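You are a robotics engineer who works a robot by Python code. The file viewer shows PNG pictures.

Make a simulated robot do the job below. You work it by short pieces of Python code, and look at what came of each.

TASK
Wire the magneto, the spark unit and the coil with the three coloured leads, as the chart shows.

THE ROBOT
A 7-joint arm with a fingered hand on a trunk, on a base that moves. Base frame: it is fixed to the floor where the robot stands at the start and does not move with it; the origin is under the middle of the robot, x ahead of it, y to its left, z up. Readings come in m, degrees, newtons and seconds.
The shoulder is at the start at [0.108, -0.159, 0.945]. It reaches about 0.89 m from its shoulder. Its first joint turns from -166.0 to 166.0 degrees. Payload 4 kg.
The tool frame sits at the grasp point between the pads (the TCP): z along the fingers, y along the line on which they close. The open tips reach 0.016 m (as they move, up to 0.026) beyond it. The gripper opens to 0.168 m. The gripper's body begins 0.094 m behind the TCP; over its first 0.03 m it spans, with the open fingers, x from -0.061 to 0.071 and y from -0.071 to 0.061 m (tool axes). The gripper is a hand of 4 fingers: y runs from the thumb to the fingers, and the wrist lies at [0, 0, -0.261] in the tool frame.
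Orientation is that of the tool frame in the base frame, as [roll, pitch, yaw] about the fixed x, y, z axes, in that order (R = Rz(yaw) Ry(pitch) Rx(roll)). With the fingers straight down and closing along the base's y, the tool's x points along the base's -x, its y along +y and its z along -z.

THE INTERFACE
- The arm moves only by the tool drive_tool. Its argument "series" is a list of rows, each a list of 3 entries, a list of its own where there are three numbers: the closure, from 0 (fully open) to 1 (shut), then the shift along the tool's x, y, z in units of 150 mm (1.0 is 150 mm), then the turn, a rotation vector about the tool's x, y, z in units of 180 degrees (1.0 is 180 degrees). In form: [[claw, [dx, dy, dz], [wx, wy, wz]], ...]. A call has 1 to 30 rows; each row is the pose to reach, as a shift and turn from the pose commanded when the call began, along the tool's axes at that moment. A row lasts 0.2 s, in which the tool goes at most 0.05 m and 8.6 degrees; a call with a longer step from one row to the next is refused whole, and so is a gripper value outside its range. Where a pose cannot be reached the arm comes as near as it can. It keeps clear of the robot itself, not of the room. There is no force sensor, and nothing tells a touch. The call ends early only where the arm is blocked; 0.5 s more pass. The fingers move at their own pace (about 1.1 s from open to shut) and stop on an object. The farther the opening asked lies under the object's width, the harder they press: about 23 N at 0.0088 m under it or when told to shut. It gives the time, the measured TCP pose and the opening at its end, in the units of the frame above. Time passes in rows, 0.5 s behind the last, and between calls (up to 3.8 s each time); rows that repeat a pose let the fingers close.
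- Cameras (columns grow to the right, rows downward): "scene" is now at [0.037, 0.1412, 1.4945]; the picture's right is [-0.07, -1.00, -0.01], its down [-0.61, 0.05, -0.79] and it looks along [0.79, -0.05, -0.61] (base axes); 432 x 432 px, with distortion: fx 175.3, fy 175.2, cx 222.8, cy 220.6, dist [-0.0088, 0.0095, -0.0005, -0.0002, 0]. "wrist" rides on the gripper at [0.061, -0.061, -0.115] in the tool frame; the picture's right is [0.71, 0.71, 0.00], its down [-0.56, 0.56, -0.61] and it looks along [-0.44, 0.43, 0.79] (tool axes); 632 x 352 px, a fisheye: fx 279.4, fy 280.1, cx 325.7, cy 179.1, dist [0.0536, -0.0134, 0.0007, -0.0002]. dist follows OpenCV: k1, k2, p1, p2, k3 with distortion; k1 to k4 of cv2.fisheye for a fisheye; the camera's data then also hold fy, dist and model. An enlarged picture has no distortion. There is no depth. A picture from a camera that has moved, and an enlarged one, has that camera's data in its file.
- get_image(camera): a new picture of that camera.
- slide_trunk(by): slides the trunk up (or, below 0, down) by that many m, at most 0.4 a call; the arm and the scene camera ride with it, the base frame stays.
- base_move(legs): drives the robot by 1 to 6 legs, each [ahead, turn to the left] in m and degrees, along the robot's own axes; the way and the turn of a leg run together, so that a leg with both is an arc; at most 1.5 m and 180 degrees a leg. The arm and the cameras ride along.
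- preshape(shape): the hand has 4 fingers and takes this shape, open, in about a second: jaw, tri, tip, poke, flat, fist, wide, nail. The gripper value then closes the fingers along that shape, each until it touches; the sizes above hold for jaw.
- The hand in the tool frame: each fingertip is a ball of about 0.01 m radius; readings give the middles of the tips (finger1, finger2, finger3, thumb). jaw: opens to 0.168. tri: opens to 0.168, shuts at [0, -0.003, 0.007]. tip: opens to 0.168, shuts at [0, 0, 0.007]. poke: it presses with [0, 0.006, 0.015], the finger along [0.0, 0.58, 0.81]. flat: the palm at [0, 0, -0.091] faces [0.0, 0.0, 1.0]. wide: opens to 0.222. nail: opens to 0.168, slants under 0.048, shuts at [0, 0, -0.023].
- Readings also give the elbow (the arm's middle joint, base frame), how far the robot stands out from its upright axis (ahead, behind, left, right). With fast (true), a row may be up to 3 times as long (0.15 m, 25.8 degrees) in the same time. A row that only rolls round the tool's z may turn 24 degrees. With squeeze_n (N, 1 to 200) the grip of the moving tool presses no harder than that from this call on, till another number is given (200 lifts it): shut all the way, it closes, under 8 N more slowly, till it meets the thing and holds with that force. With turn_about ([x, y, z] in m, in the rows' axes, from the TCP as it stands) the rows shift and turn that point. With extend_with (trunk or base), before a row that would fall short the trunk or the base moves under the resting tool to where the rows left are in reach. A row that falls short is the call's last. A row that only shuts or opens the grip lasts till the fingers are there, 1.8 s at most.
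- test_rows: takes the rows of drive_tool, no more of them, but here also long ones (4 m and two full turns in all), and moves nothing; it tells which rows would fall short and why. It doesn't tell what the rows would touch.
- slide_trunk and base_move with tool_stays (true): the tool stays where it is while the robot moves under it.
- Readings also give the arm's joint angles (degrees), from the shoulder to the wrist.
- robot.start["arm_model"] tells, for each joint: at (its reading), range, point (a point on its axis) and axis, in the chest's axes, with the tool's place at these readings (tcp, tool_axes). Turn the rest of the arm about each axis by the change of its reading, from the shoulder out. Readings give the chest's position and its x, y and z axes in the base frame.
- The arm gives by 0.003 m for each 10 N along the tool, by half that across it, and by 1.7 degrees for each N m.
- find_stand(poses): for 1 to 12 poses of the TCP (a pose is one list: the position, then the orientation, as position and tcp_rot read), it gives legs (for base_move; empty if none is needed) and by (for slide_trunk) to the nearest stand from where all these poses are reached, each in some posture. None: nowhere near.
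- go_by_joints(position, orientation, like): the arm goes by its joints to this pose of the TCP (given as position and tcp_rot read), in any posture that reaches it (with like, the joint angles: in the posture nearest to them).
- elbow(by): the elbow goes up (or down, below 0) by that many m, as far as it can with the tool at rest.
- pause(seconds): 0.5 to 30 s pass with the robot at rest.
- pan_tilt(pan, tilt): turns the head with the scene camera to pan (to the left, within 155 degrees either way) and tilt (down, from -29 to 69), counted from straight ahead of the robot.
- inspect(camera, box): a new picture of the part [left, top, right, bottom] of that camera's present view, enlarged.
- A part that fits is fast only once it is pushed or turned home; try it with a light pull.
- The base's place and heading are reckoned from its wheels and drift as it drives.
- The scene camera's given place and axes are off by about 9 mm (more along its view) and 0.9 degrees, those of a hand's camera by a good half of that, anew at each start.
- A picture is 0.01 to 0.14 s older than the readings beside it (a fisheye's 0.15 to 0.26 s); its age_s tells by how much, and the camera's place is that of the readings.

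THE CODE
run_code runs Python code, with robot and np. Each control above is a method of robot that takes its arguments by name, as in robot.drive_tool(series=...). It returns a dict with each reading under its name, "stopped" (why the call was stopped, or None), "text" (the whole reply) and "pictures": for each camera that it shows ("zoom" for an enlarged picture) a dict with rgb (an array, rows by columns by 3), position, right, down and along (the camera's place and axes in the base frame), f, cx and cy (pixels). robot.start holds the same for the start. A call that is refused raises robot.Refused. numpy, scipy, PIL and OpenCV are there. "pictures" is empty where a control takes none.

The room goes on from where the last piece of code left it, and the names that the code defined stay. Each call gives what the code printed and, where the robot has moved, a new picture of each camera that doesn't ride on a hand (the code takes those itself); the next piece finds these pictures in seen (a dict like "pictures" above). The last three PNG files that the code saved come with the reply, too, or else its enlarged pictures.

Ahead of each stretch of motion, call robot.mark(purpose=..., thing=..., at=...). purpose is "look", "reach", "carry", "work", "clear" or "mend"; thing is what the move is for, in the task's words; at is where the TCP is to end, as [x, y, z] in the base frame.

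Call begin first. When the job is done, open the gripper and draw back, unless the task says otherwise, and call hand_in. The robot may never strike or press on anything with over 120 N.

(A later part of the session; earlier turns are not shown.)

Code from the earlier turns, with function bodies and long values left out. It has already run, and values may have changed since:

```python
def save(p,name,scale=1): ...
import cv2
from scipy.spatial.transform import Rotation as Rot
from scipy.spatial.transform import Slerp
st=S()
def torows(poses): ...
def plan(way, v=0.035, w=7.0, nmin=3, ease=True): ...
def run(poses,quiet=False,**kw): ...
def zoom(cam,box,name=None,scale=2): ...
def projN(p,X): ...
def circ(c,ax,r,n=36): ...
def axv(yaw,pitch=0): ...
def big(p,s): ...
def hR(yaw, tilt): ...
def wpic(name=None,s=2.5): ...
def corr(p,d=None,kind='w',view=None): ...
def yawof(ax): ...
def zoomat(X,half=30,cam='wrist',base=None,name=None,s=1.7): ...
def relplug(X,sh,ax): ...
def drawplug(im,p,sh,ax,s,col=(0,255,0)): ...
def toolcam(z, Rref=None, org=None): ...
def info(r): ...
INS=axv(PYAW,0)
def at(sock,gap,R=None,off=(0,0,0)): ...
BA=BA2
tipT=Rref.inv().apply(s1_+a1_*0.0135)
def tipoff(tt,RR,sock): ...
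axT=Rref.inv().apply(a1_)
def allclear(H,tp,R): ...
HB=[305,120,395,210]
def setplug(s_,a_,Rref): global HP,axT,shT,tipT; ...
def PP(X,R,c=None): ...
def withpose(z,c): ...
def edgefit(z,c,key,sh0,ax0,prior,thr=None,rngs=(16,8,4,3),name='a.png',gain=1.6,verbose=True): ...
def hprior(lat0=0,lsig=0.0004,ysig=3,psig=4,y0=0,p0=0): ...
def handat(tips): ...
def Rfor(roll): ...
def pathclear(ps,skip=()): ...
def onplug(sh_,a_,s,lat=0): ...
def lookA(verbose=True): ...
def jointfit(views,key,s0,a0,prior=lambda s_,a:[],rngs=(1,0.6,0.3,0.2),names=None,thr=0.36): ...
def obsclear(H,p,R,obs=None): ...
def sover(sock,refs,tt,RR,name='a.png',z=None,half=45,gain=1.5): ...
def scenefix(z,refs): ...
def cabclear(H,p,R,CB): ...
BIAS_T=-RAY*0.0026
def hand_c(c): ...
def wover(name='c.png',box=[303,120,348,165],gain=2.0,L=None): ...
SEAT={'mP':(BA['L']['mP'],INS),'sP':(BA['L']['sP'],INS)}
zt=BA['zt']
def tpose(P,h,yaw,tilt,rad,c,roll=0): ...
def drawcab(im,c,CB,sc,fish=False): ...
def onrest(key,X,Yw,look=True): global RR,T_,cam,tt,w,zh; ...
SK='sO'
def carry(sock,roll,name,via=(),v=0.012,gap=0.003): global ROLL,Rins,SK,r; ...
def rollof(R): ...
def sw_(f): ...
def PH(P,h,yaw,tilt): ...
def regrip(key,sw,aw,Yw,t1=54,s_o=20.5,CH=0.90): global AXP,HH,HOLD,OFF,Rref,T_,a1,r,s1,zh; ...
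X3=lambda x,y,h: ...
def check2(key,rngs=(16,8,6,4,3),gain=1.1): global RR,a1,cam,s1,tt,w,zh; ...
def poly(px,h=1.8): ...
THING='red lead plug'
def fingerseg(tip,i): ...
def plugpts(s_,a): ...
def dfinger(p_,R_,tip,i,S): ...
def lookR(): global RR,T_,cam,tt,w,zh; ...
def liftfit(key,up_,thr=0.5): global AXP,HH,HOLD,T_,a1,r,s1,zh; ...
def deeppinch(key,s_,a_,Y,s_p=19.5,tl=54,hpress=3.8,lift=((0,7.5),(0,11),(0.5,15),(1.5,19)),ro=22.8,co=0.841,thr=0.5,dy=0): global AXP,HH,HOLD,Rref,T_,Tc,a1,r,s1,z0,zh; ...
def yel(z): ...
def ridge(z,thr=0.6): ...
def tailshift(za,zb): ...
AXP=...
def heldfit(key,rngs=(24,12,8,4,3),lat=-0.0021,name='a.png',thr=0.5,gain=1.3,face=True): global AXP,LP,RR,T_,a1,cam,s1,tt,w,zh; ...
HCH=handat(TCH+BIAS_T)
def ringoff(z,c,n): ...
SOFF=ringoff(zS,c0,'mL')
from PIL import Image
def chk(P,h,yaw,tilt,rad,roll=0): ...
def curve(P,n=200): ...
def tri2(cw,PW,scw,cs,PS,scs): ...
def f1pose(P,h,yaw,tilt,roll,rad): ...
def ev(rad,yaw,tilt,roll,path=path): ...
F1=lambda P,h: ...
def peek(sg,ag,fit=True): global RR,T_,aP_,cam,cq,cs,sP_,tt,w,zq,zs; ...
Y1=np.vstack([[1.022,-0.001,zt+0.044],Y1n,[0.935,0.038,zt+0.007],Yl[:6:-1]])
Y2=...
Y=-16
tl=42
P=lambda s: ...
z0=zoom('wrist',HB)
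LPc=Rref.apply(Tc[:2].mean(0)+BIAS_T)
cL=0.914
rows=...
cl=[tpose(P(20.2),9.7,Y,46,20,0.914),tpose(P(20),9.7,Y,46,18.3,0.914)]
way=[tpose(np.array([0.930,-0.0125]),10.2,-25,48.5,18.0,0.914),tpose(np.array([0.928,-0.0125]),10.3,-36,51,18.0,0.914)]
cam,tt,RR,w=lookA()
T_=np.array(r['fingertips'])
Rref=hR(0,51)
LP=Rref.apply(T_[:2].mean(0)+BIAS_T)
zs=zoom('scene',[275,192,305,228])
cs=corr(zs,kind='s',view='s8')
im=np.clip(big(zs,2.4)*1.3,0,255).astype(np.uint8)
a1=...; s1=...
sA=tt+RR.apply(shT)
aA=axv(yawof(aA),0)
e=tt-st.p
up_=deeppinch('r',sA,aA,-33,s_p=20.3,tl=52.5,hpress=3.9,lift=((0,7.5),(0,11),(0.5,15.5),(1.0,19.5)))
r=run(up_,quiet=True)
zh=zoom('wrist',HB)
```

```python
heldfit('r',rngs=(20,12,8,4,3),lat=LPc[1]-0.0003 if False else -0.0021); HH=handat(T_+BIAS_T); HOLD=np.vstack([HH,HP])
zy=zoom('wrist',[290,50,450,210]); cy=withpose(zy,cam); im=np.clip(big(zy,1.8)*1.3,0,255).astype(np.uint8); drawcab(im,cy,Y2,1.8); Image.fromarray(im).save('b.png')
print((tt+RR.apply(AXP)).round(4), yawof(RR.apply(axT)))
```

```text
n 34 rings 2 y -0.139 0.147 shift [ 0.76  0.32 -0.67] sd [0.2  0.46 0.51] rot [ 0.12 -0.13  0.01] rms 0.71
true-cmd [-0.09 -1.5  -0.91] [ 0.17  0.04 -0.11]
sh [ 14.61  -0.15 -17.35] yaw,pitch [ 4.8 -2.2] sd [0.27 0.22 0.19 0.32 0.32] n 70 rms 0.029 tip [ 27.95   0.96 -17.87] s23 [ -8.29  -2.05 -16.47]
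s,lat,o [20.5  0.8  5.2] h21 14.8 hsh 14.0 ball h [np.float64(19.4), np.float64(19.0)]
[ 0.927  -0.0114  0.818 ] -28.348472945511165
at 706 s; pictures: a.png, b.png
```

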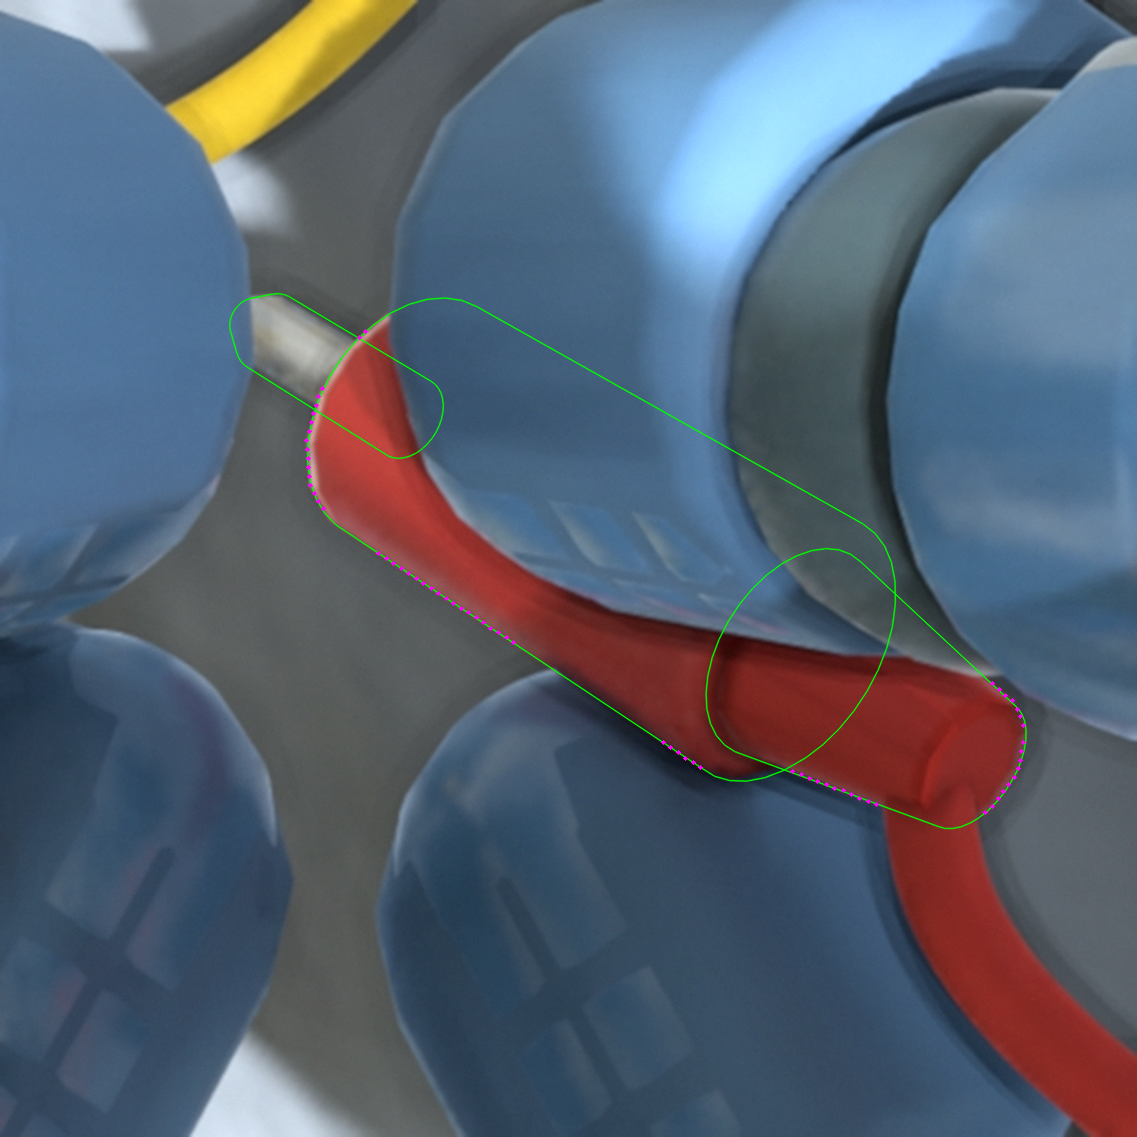

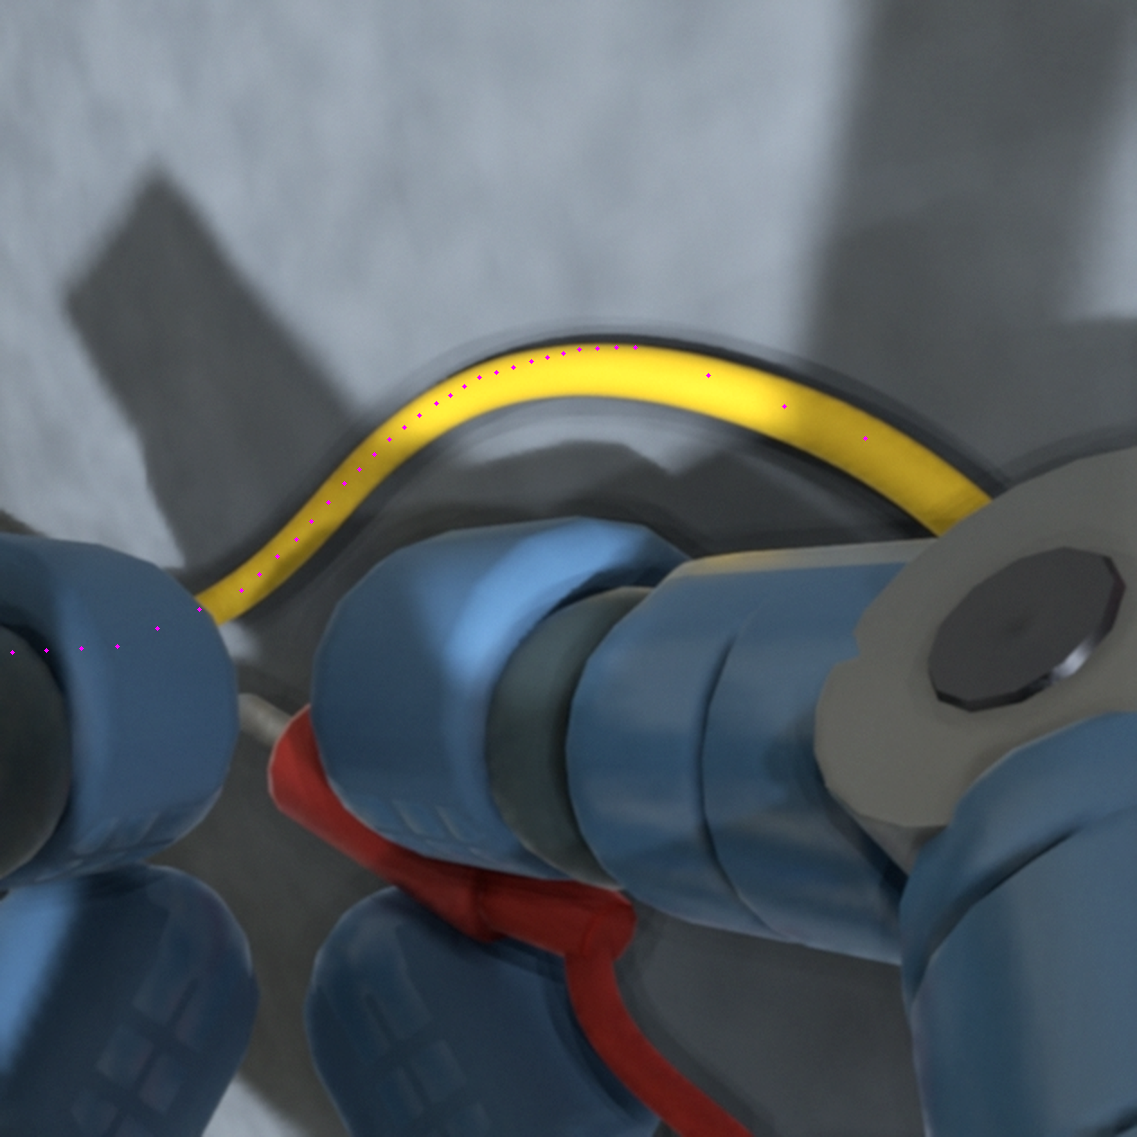

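```python
XR=np.array([0.931,-0.0455]); YR=-35; dy=-yawof(a1); OFF=np.array([-0.0002,-0.0006,-0.0006]); tl=52
way=[PH(np.array([0.927,-0.020]),17.5,-35,tl),PH(np.array([0.9295,-0.038]),17.5,YR+dy+1,tl),PH(XR,15,YR+dy,tl)]
ps=plan(way,v=0.008,w=4)+[PH(XR,h,YR+dy,tl) for h in (12.5,10.6,9.6,9.4)]
robot.mark(purpose='carry',thing=THING+', onto the yellow cable to grip it at its middle',at=list(ps[-1][0])); print(len(ps))
r=run(ps,quiet=True); info(r)
try: heldfit('r',rngs=(24,12,8,4,3))
except Exception as ex: print('no fit',ex)
save(w,'b.png',2); zq=zoom('wrist',[290,110,450,270]); cq=withpose(zq,cam)
im=np.clip(big(zq,1.8)*1.4,0,255).astype(np.uint8); Yf=Y2.copy(); drawcab(im,cq,Yf,1.8); drawplug(im,cq,tt+RR.apply(shT),RR.apply(axT),1.8); Image.fromarray(im).save('c.png')
print((tt+RR.apply(AXP)).round(4), yawof(RR.apply(axT)))
```

```text
11
709.2 err [-0.6 -1.3  0. ] rot [-0.1  0.1 -0.1] w 0.0188 h [12.1 11.  32.9 32.8] [[18.7, 0.0, 6.5], [0.2, 19.5, 7.3], [-19.8, 0.5, 7.0], [-0.6, -19.1, 7.6]]
n 25 rings 2 y -0.139 0.113 shift [ 0.14  0.96 -0.14] sd [0.24 0.45 0.51] rot [ 0.13 -0.02  0.1 ] rms 0.46
true-cmd [-0.07 -1.05 -0.07] [-0.01  0.03  0.03]
sh [ 15.19  -1.21 -19.79] yaw,pitch [ 2.1 -5.5] sd [0.27 0.23 0.21 0.34 0.31] n 96 rms 0.046 tip [ 28.52  -0.72 -21.07] s23 [ -7.69  -2.06 -17.59]
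s,lat,o [20.   0.6  6.3] h21 8.7 hsh 6.5 ball h [np.float64(13.5), np.float64(12.4)]
[ 0.9315 -0.0464  0.8119] -37.59836872721035
at 709 s; pictures: scene, a.png, b.png, c.png
```

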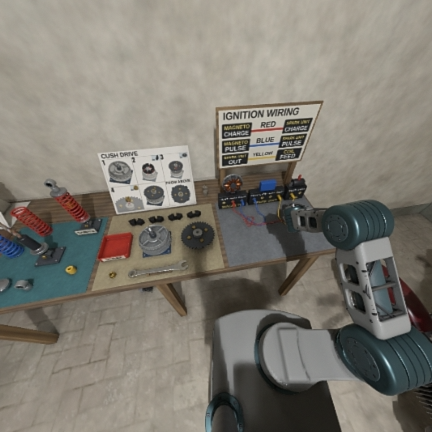

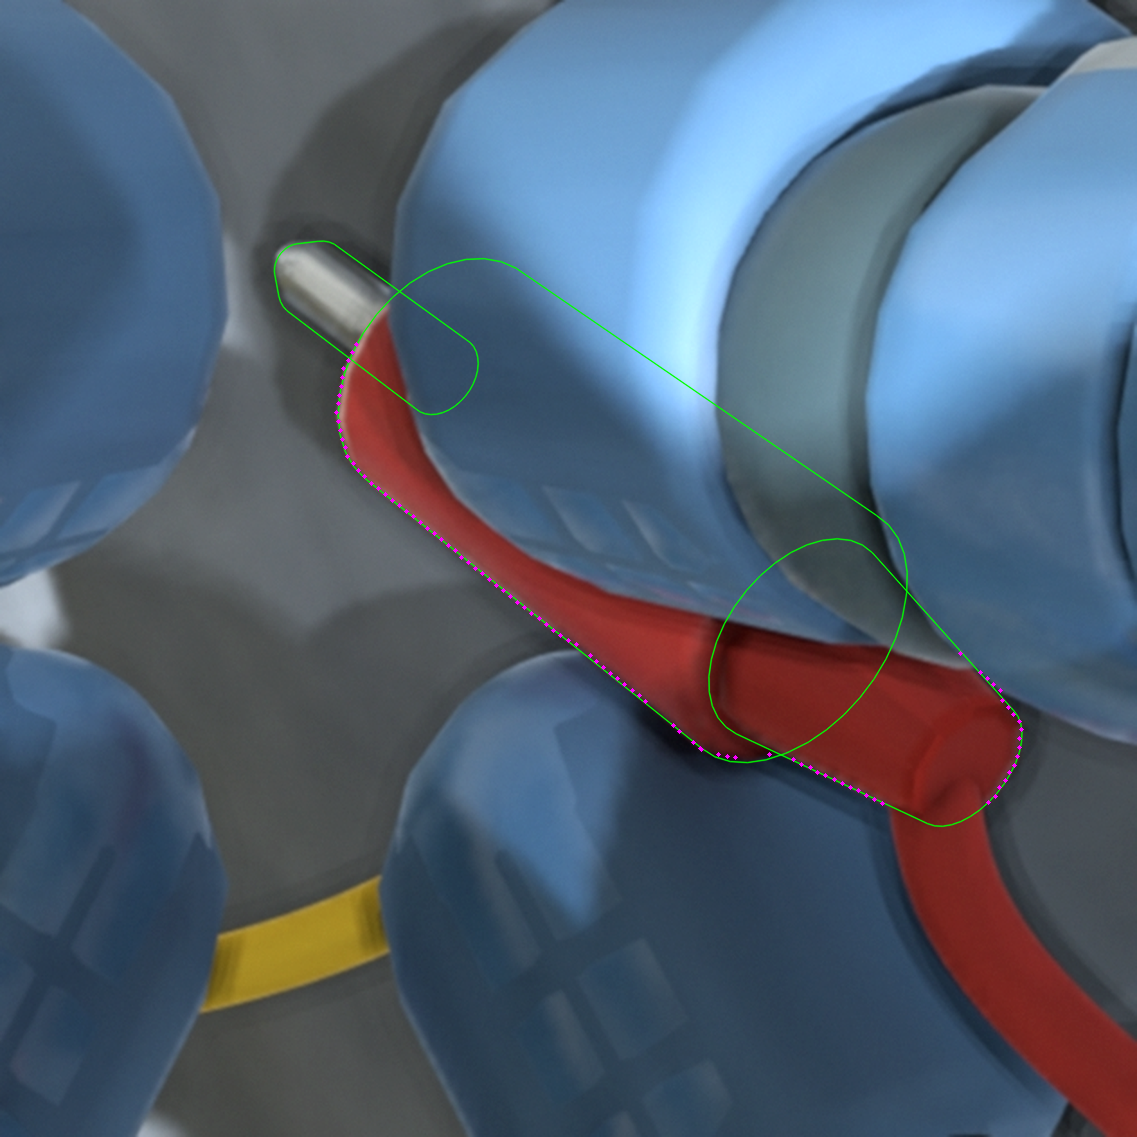

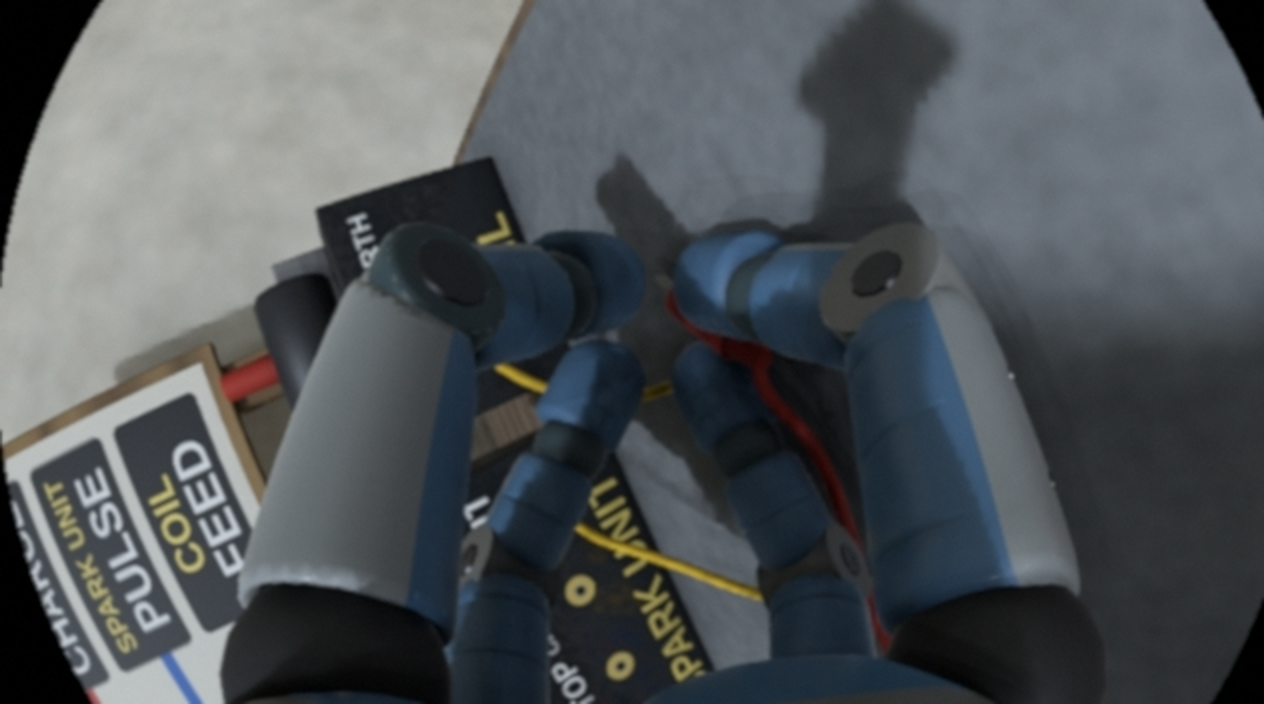

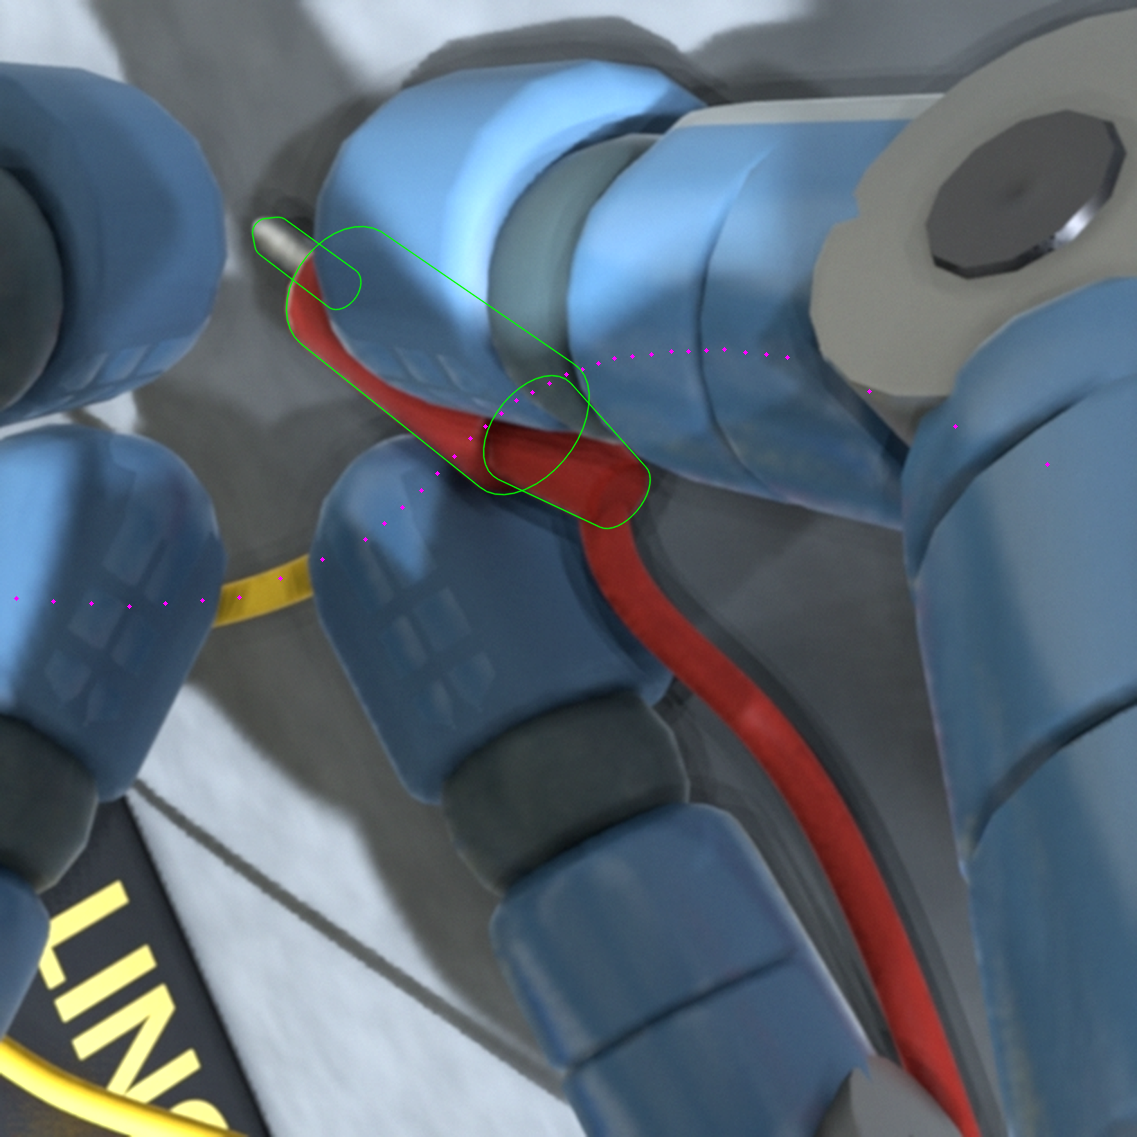

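```python
HOLD=None; sw=tt+RR.apply(shT); aw=RR.apply(axT); e=tt-st.p; OFF=np.array([e[0],e[1],0.0002]); Yw=-37.6
robot.mark(purpose='reach',thing=THING+', grip at its middle',at=list(tpose(onplug(sw,aw,20.3),8.3,Yw,49.5,19.2,0.9)[0]))
r=run([tpose(onplug(sw,aw,20.3),12.8,-39,51.5,21.5,0.836),tpose(onplug(sw,aw,20.5),11.8,-38.2,50.5,23,0.836),tpose(onplug(sw,aw,20.5),10.8,Yw,49.5,23,0.836)],quiet=True,squeeze_n=200); info(r)
sw,aw=onrest('r',XR,Yw); save(w,'b.png',2)
```

```text
710.4 err [-1.6  0.6  2.1] rot [-0.2 -0.  -0.4] w 0.0277 h [10.8 10.7 35.1 35.8] [[23.2, 0.1, 6.8], [1.2, 22.3, 6.7], [-22.8, 0.6, 7.0], [0.2, -23.4, 6.8]]
n 24 rings 2 y -0.139 0.113 shift [ 0.26 -1.8   0.59] sd [0.3  0.5  0.52] rot [0.14 0.03 0.25] rms 0.8
true-cmd [-0.63 -0.71  0.14] [-0.06 -0.13 -0.18]
sh [948.02 -58.42 809.34] yaw,pitch [-35.2 -10.4] sd [0.66 0.08 0.41 0.54 0.53] n 67 rms 0.081 tip [958.79 -66.02 806.92] s23 [929.54 -45.38 813.5 ]
h sh 6.1 h s21 9.9 balls (along,left,up) [array([-21.6, -16.1,   0.3]), array([-20.4,  15.2,   0.5])] h [np.float64(10.4), np.float64(10.3)]
at 710 s; pictures: scene, a.png, b.png
```

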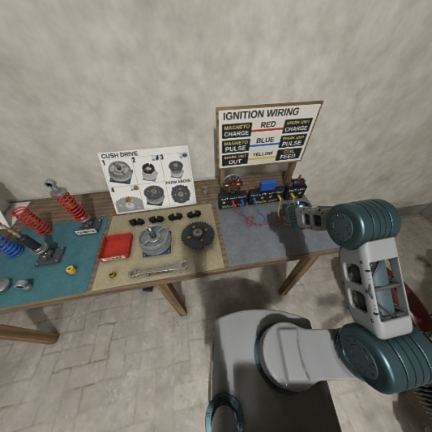

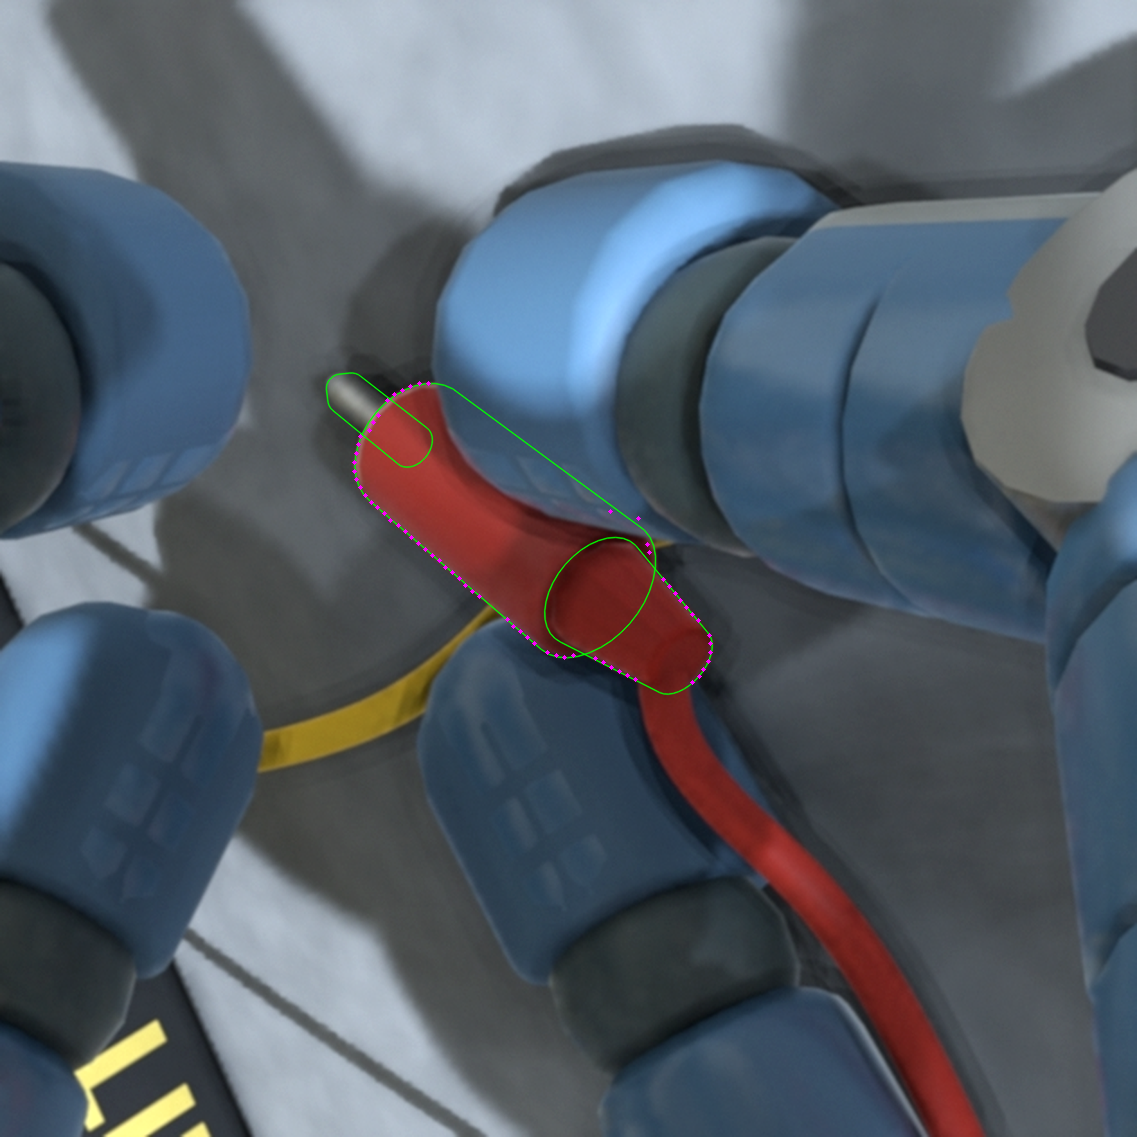

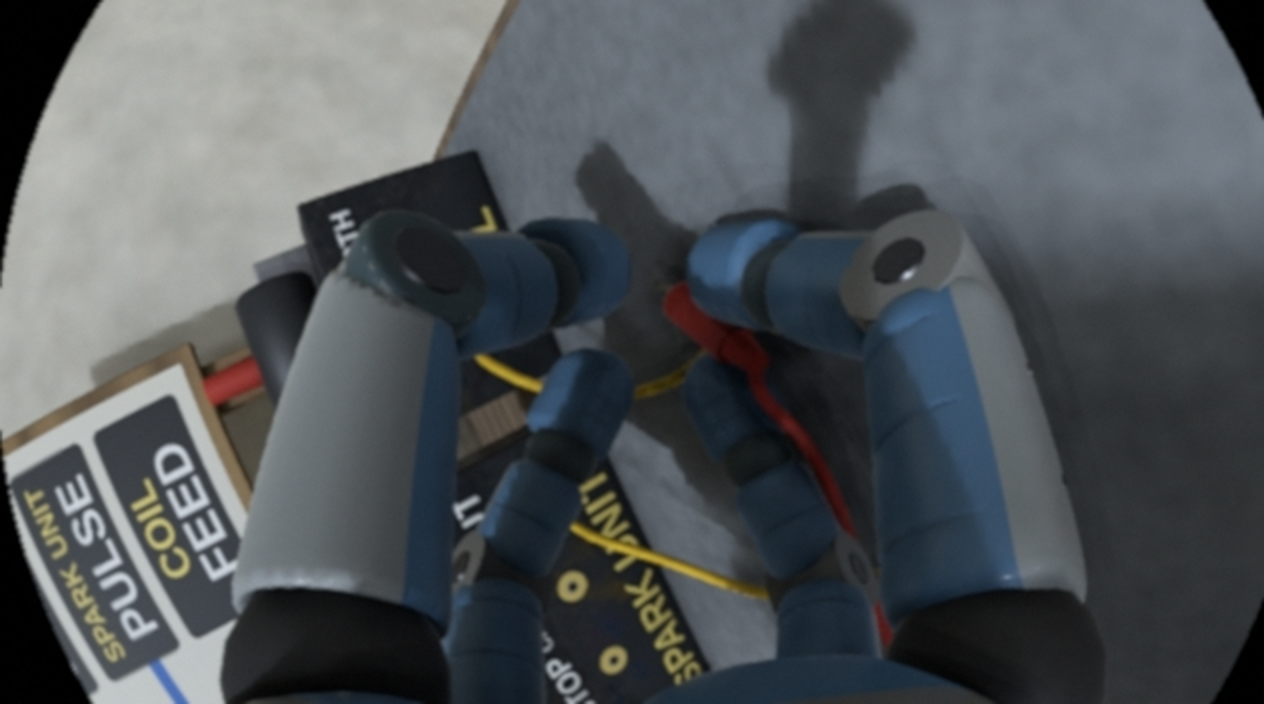

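```python
regrip('r',sw,aw,-35.6,t1=45.5,s_o=20.5,CH=0.905)
LP=Rref.apply(T_[:2].mean(0)+BIAS_T); print('offset at pinch',round((LP-(s1-a1*((s1-LP)@a1)))[2]*1e3,2)); zhA=zh
```

```text
711.7 err [-1.1 -0.3  2.3] rot [-0.1 -0.3 -0.3] w 0.0273 h [ 8.7  9.5 30.9 31.5] [[22.7, -0.3, 6.4], [-0.4, 22.4, 5.6], [-22.8, 0.6, 7.0], [0.2, -23.4, 6.8]]
712.7 err [-2.3  0.1  1.4] rot [-0.1 -0.3 -0.3] w 0.0174 h [ 7.6  7.4 26.3 26.1] [[19.1, -0.3, 7.1], [-0.4, 19.0, 7.6], [-17.2, 0.6, 6.0], [0.4, -17.0, 6.3]]
714.1 err [-0.8 -0.4  0. ] rot [-0.  -0.  -0.2] w 0.017 h [20.4 20.1 38.6 39.2] [[18.5, 0.0, 7.2], [-0.4, 19.0, 7.6], [-17.2, 0.2, 6.8], [0.3, -17.8, 6.3]]
sh [ 18.17  -1.3  -15.95] yaw,pitch [-0.2 -0.3] sd [0.32 0.25 0.2  0.36 0.36] n 119 rms 0.045 tip [ 31.57  -1.34 -16.02] s23 [ -4.83  -1.23 -15.82]
t_rel 56.2 s,lat,o [21.   0.   2.3]
offset at pinch 2.2
at 714 s; pictures: scene, a.png
```

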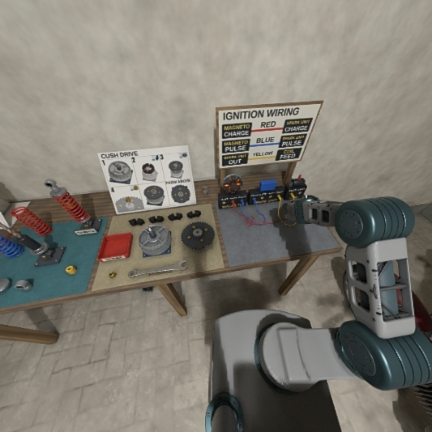

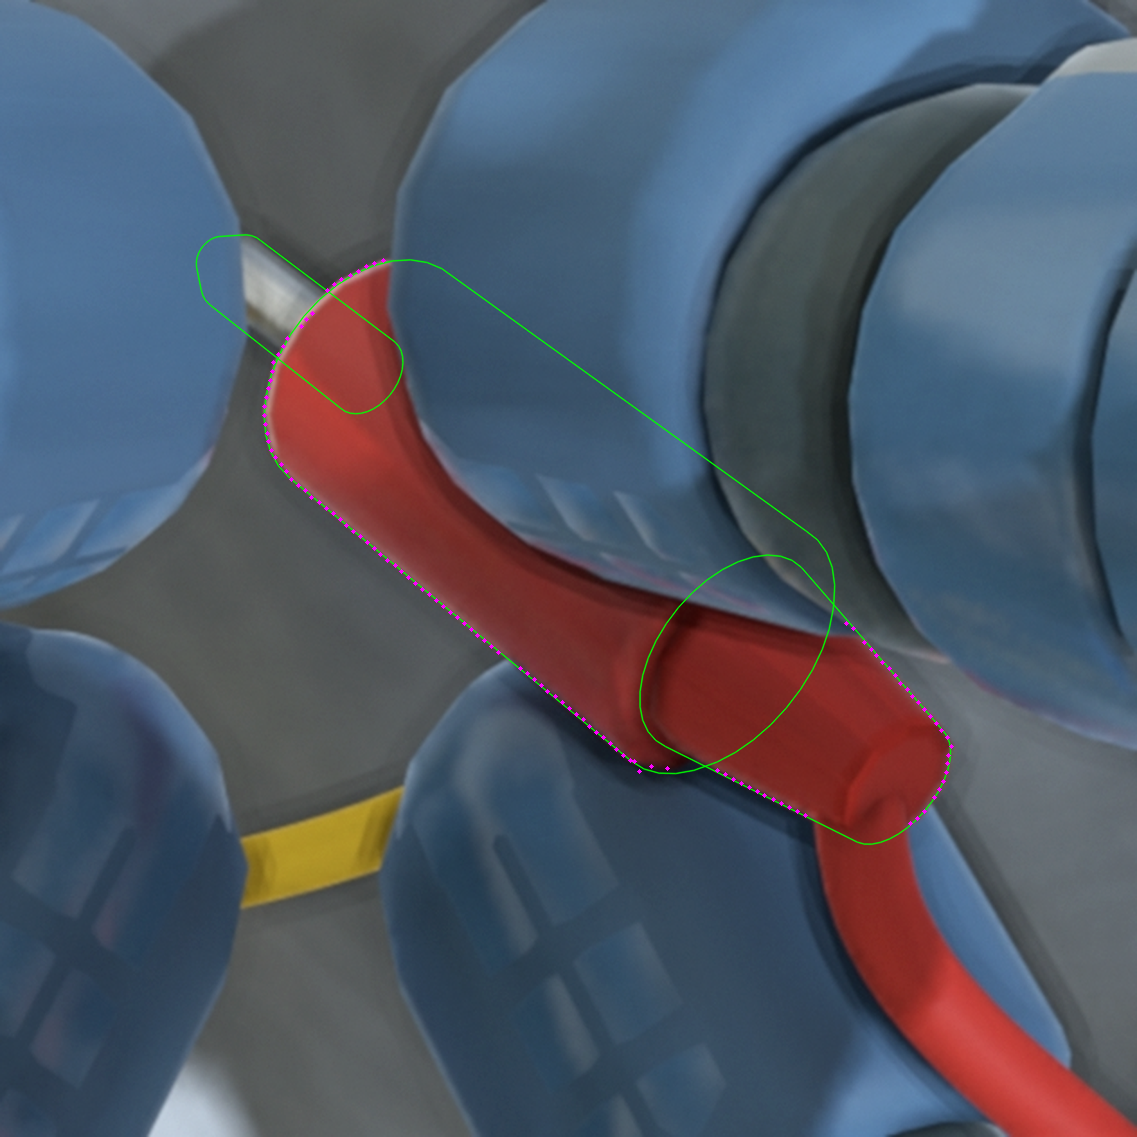

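```python
for roll in (-32,-27,-22,-16,-10,-4,4):
    R_=Rfor(roll); p_=at('sC',-0.0139,R_)+[0,0,-0.0013]; p2=at('sC',0.003,R_)
    t=robot.test_rows(series=torows([(p_,R_,st.c)]))['text'][:14]
    print(roll,{k:float(v) for k,v in allclear(HCH,p_,R_).items()},{k:v for k,v in obsclear(HCH,p_,R_,SEAT).items() if v<25},'open',min(obsclear(hand_c(0.82),p_,R_,SEAT).values()),{k:float(v) for k,v in allclear(hand_c(0.82),p_,R_).items()},'y1',cabclear(HOLD,p2,R_,Y1),cabclear(HCH,p_,R_,Y1),t)
```

```text
-32 {'table': 16.1, 'sp': 2.7, 'blue': 16.4} {'sO': 8.6} open 3.6 {'table': 11.7, 'sp': -6.8, 'blue': 2.8} y1 -9.2 -8.8 every row is i
-27 {'table': 19.3, 'sp': 2.7, 'blue': 16.3} {'sO': 12.2} open 7.0 {'table': 15.2, 'sp': -6.8, 'blue': 2.9} y1 -7.9 -10.9 every row is i
-22 {'sp': 2.7, 'blue': 16.3} {'sO': 11.4} open 10.4 {'table': 18.8, 'sp': -6.8, 'blue': 3.0} y1 -6.2 -9.6 every row is i
-16 {'sp': 2.7, 'blue': 16.4} {'sO': 10.6} open 9.8 {'sp': -6.8, 'blue': 3.4} y1 -3.8 -7.5 every row is i
-10 {'sp': 2.7, 'blue': 15.4} {'sO': 10.4} open 8.4 {'sp': -6.8, 'blue': 3.9} y1 -1.7 -4.7 every row is i
-4 {'sp': 2.7, 'blue': 14.5} {'sO': 10.6} open 7.5 {'sp': -6.8, 'blue': 4.8} y1 0.7 -2.2 every row is i
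4 {'sp': 2.7, 'blue': 13.9} {'sO': 11.7} open 7.2 {'sp': -6.8, 'blue': 3.4} y1 4.1 1.7 every row is i
at 714 s; pictures: scene
```

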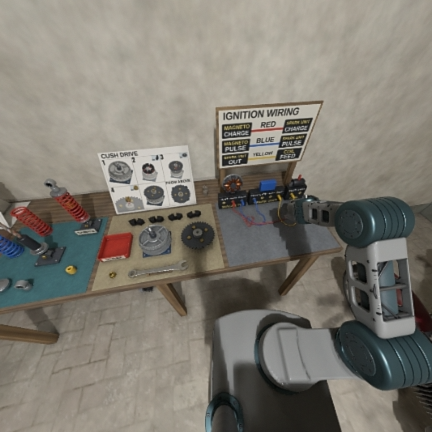

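```python
sc_=robot.get_image(camera='scene')['pictures']['scene']; C0=sc_['position']; print(C0)
def vis(roll,sock='sC'):
    R_=Rfor(roll); p_=at(sock,0.003,R_); W=R_.apply(HH[:,:3])+p_; out=[]
    for X in (BA['L'][sock],p_+R_.apply(tipT),p_+R_.apply(shT),p_+R_.apply(shT-axT*0.008)):
        d=(C0-X)/np.linalg.norm(C0-X); V=W-X; t=np.clip(V@d,0,None); out.append(round(float((np.linalg.norm(V-t[:,None]*d,axis=1)-HH[:,3]).min()*1e3),1))
    return out
print('mC -22',vis(-22,'mC'))
for roll in (-27,-22,-16,-12,-8,-4,4): print(roll,vis(roll))
ROLL=-14; Rf_=Rfor(ROLL); sl=Slerp([0,1],Rot.concatenate([st.R,Rf_])); print(st.p+st.R.apply(AXP),at('sC',0.003,Rf_)+Rf_.apply(AXP))
via=[PP(X3(0.933,-0.036,36),sl(0.12)),PP(X3(0.948,-0.002,53),sl(0.5)),PP(X3(0.975,0.034,55),sl(0.88)),PP(X3(0.996,0.0448,48.5),sl(1.0))]
pre=at('sC',0.003,Rf_); ps=plan(via+[(pre-INS*0.013,Rf_,st.c),(pre-INS*0.005,Rf_,st.c)],v=0.014,w=6.5)
print(len(ps),pathclear(ps)); print([min(obsclear(HOLD,p,R,SEAT).values()) for p,R,c in ps]); print([cabclear(HOLD,p,R,Y2) for p,R,c in ps]); print([cabclear(HOLD,p,R,Y1) for p,R,c in ps])
```

```text
[0.4092 0.4392 1.4862]
mC -22 [-6.7, -5.8, 1.8, -0.7]
-27 [2.4, 2.1, -1.5, -5.0]
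-22 [0.3, -0.0, -0.5, -3.9]
-16 [-2.4, -2.6, 0.7, -2.5]
-12 [-4.2, -4.3, 1.5, -1.7]
-8 [-6.0, -6.0, 1.1, -0.8]
-4 [-7.7, -7.7, 0.7, -0.0]
4 [-9.0, -8.9, 0.5, 1.5]
[ 0.9338 -0.0469  0.8229] [1.0203 0.0446 0.8478]
13 (np.float64(7.9), 'sp', 12)
[60.0, 61.1, 61.0, 56.2, 44.2, 34.6, 28.6, 28.3, 32.1, 28.9, 22.7, 20.1, 19.0]
[11.4, 18.2, 16.0, 18.4, 28.2, 38.7, 43.8, 47.6, 51.7, 49.6, 41.9, 37.7, 36.5]
[27.1, 35.0, 41.4, 39.5, 32.7, 24.8, 14.9, 15.8, 13.9, 9.1, 2.5, -1.1, -2.1]
at 714 s; pictures: none, as the robot has not moved
```

```python
Rf_=Rfor(-21); sl=Slerp([0,1],Rot.concatenate([st.R,Rf_]))
via=[PP(X3(0.933,-0.036,36),sl(0.12)),PP(X3(0.948,-0.002,54),sl(0.5)),PP(X3(0.975,0.034,57),sl(0.88)),PP(X3(0.996,0.0448,49.5),sl(1.0))]
carry('sC',-21,'red lead plug, to spark unit CHARGE',via=via,v=0.014); print(r['joint angles'])
w=wpic('c.png',2); T_=np.array(r['fingertips'])
o=check2('r')
```

```text
18 (np.float64(2.7), 'sp', 15) 14.6
717.8 err [-1.4 -0.3  1.1] rot [ 0.  -0.2 -0.2] w 0.0166 h [43.5 52.  71.5 63. ] [[18.2, -0.3, 6.2], [0.3, 18.2, 6.9], [-17.2, 0.2, 6.8], [0.3, -17.8, 6.3]]
[91.7, -83.8, 52.2, 84.2, -27.4, -9.8, -133.2]
sh [ 17.84  -1.64 -15.44] yaw,pitch [ 0.1 -1. ] sd [0.23 0.18 0.15 0.29 0.27] n 112 rms 0.038 tip [ 31.24  -1.63 -15.67] s23 [ -5.16  -1.67 -15.05]
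s,lat,o [21.3 -0.1  2.5]
n 14 rings 0 y -0.016 0.123 shift [ 0.6   1.63 -0.32] sd [0.42 0.19 0.31] rot [ 0.11  0.09 -0.12] rms 0.57
true-cmd [-0.58  0.69  1.01] [ 0.11 -0.09 -0.37]
tip along,left,up [-3.67 -0.09  1.59] yaw,pitch err 0.1 -0.4
at 718 s; pictures: scene, c.png, b.png, a.png
```

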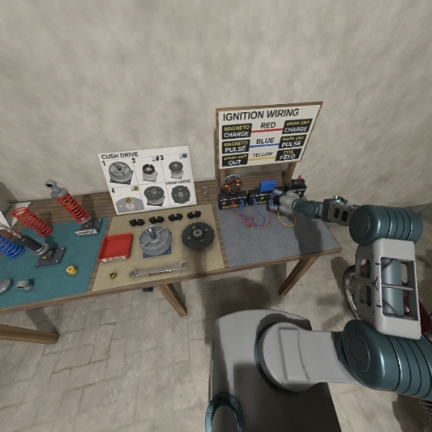

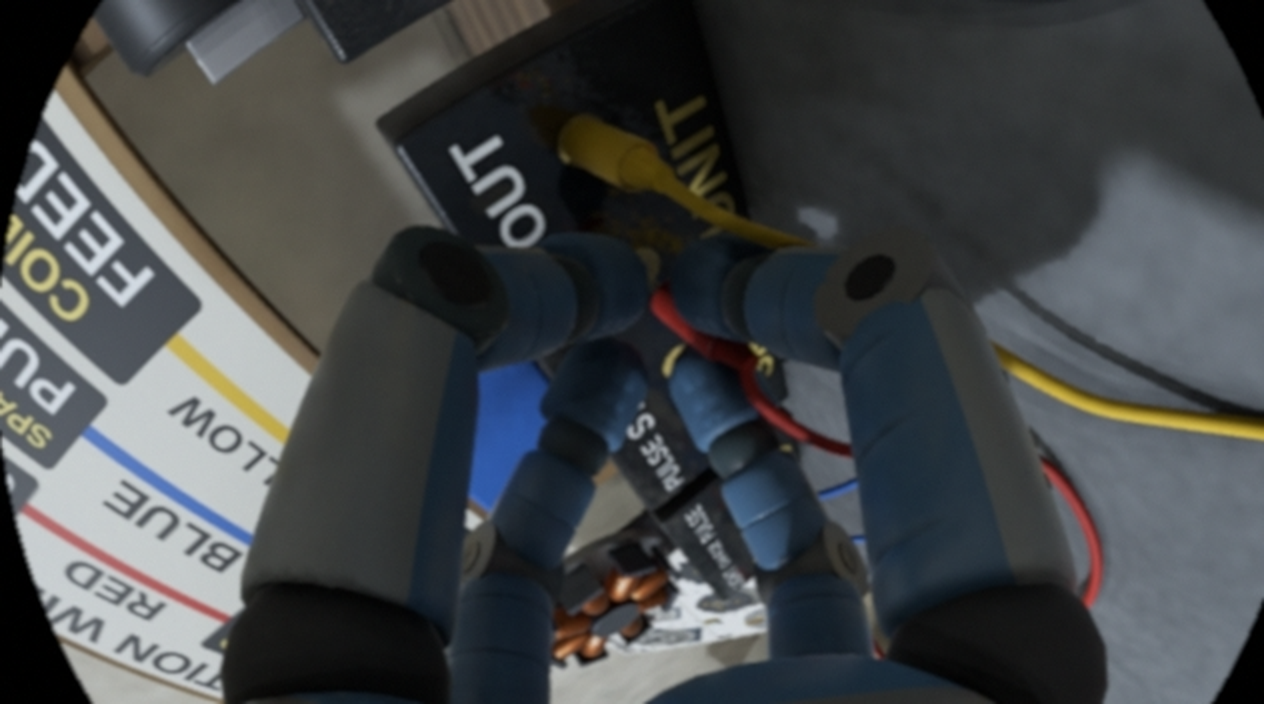

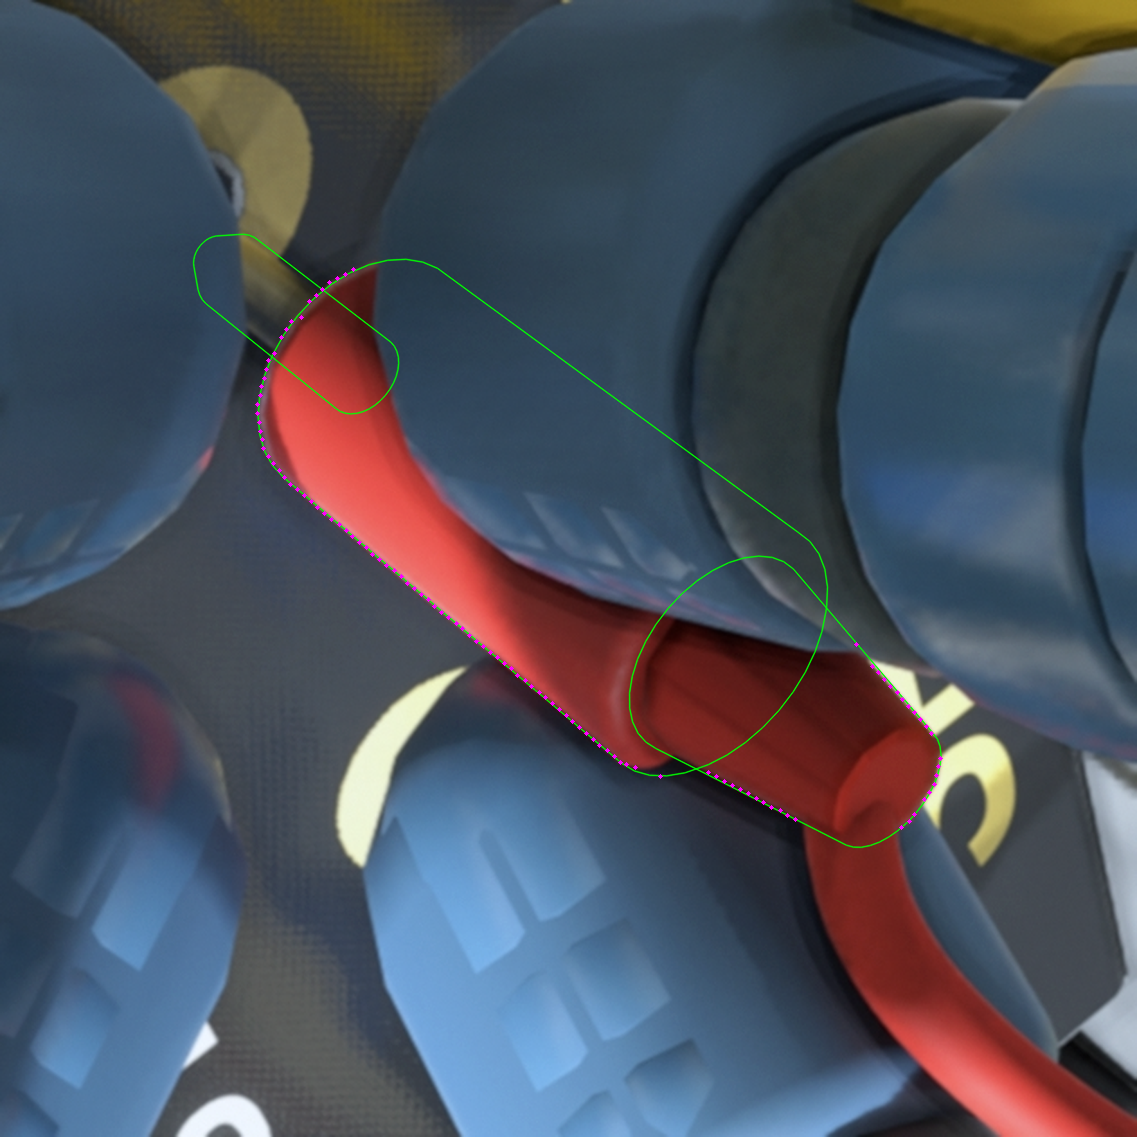

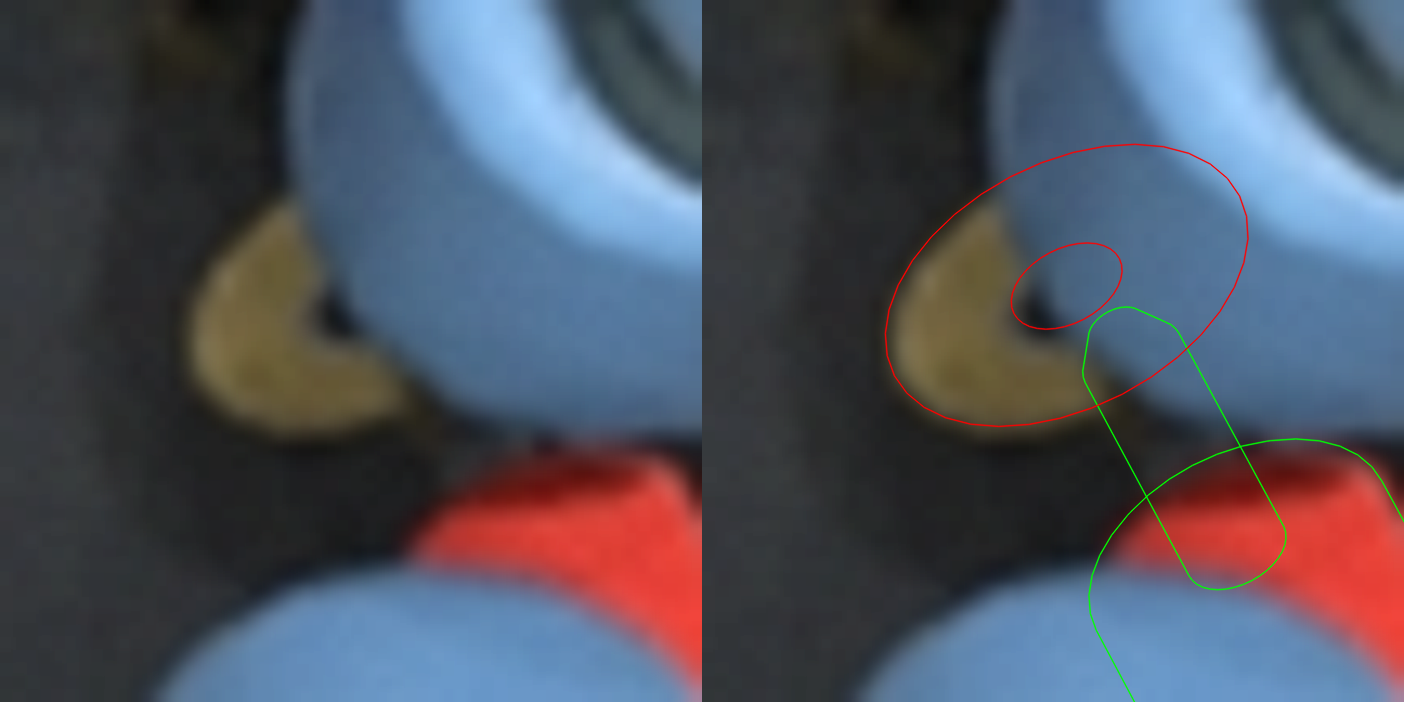

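```python
wover('c.png',box=[303,112,353,162],gain=2.2)
zS=zoomat(BA['L']['sC']+[0,0.02,0],20,'scene'); c0=corr(zS,kind='s',view='s8'); print('old SOFF',SOFF); SOFF=ringoff(zS,c0,'sS'); print('SOFF',SOFF.round(2),'mm/px',np.linalg.norm(BA['L']['sC']-c0['position'])/c0['f']*1e3)
cS_=scenefix(zS,[]); zh=zoom('wrist',HB)
sj,aj=jointfit([(zh,withpose(zh,cam),6,0.3),(zS,cS_,5,0.15)],'r',tt+RR.apply(shT),RR.apply(axT),thr=0.5)
print('shift',((sj-tt-RR.apply(shT))*1e3).round(2))
keep=(s1.copy(),a1.copy()); s1=Rref.apply(RR.inv().apply(sj-tt)); a1=Rref.apply(RR.inv().apply(aj)); setplug(s1,a1,Rref); o=tipoff(tt,RR,SK); print('s,lat,o',relplug(LP,s1,a1).round(1))
sover(SK,[],tt,RR,'a.png',z=zS)
im=np.clip(big(zS,2.8).astype(float)*1.4,0,255).astype(np.uint8); drawplug(im,cS_,tt+RR.apply(shT),RR.apply(axT),2.8)
for n in ('sS','sC'):
    uv=(projN(cS_,circ(BA['L'][n],INS,0.0072))+.5)*2.8-.5; cv2.polylines(im,[(uv*16).astype(np.int32)],True,(255,0,0),1,cv2.LINE_AA,4)
Image.fromarray(im).save('b.png')
```

```text
old SOFF [-0.2579  0.0401]
SOFF [-0.26  0.44] mm/px 0.5249253364935722
sh [1040.5   44.   849.5] h 46.3 yaw,pitch [-0.9 -0.5] n [107, 5]
shift [-0.18 -0.14  0.04]
tip along,left,up [-3.85 -0.18  1.61] yaw,pitch err 0.3 -0.5
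s,lat,o [20.5  0.6  1.7]
at 718 s; pictures: c.png, a.png, b.png
```

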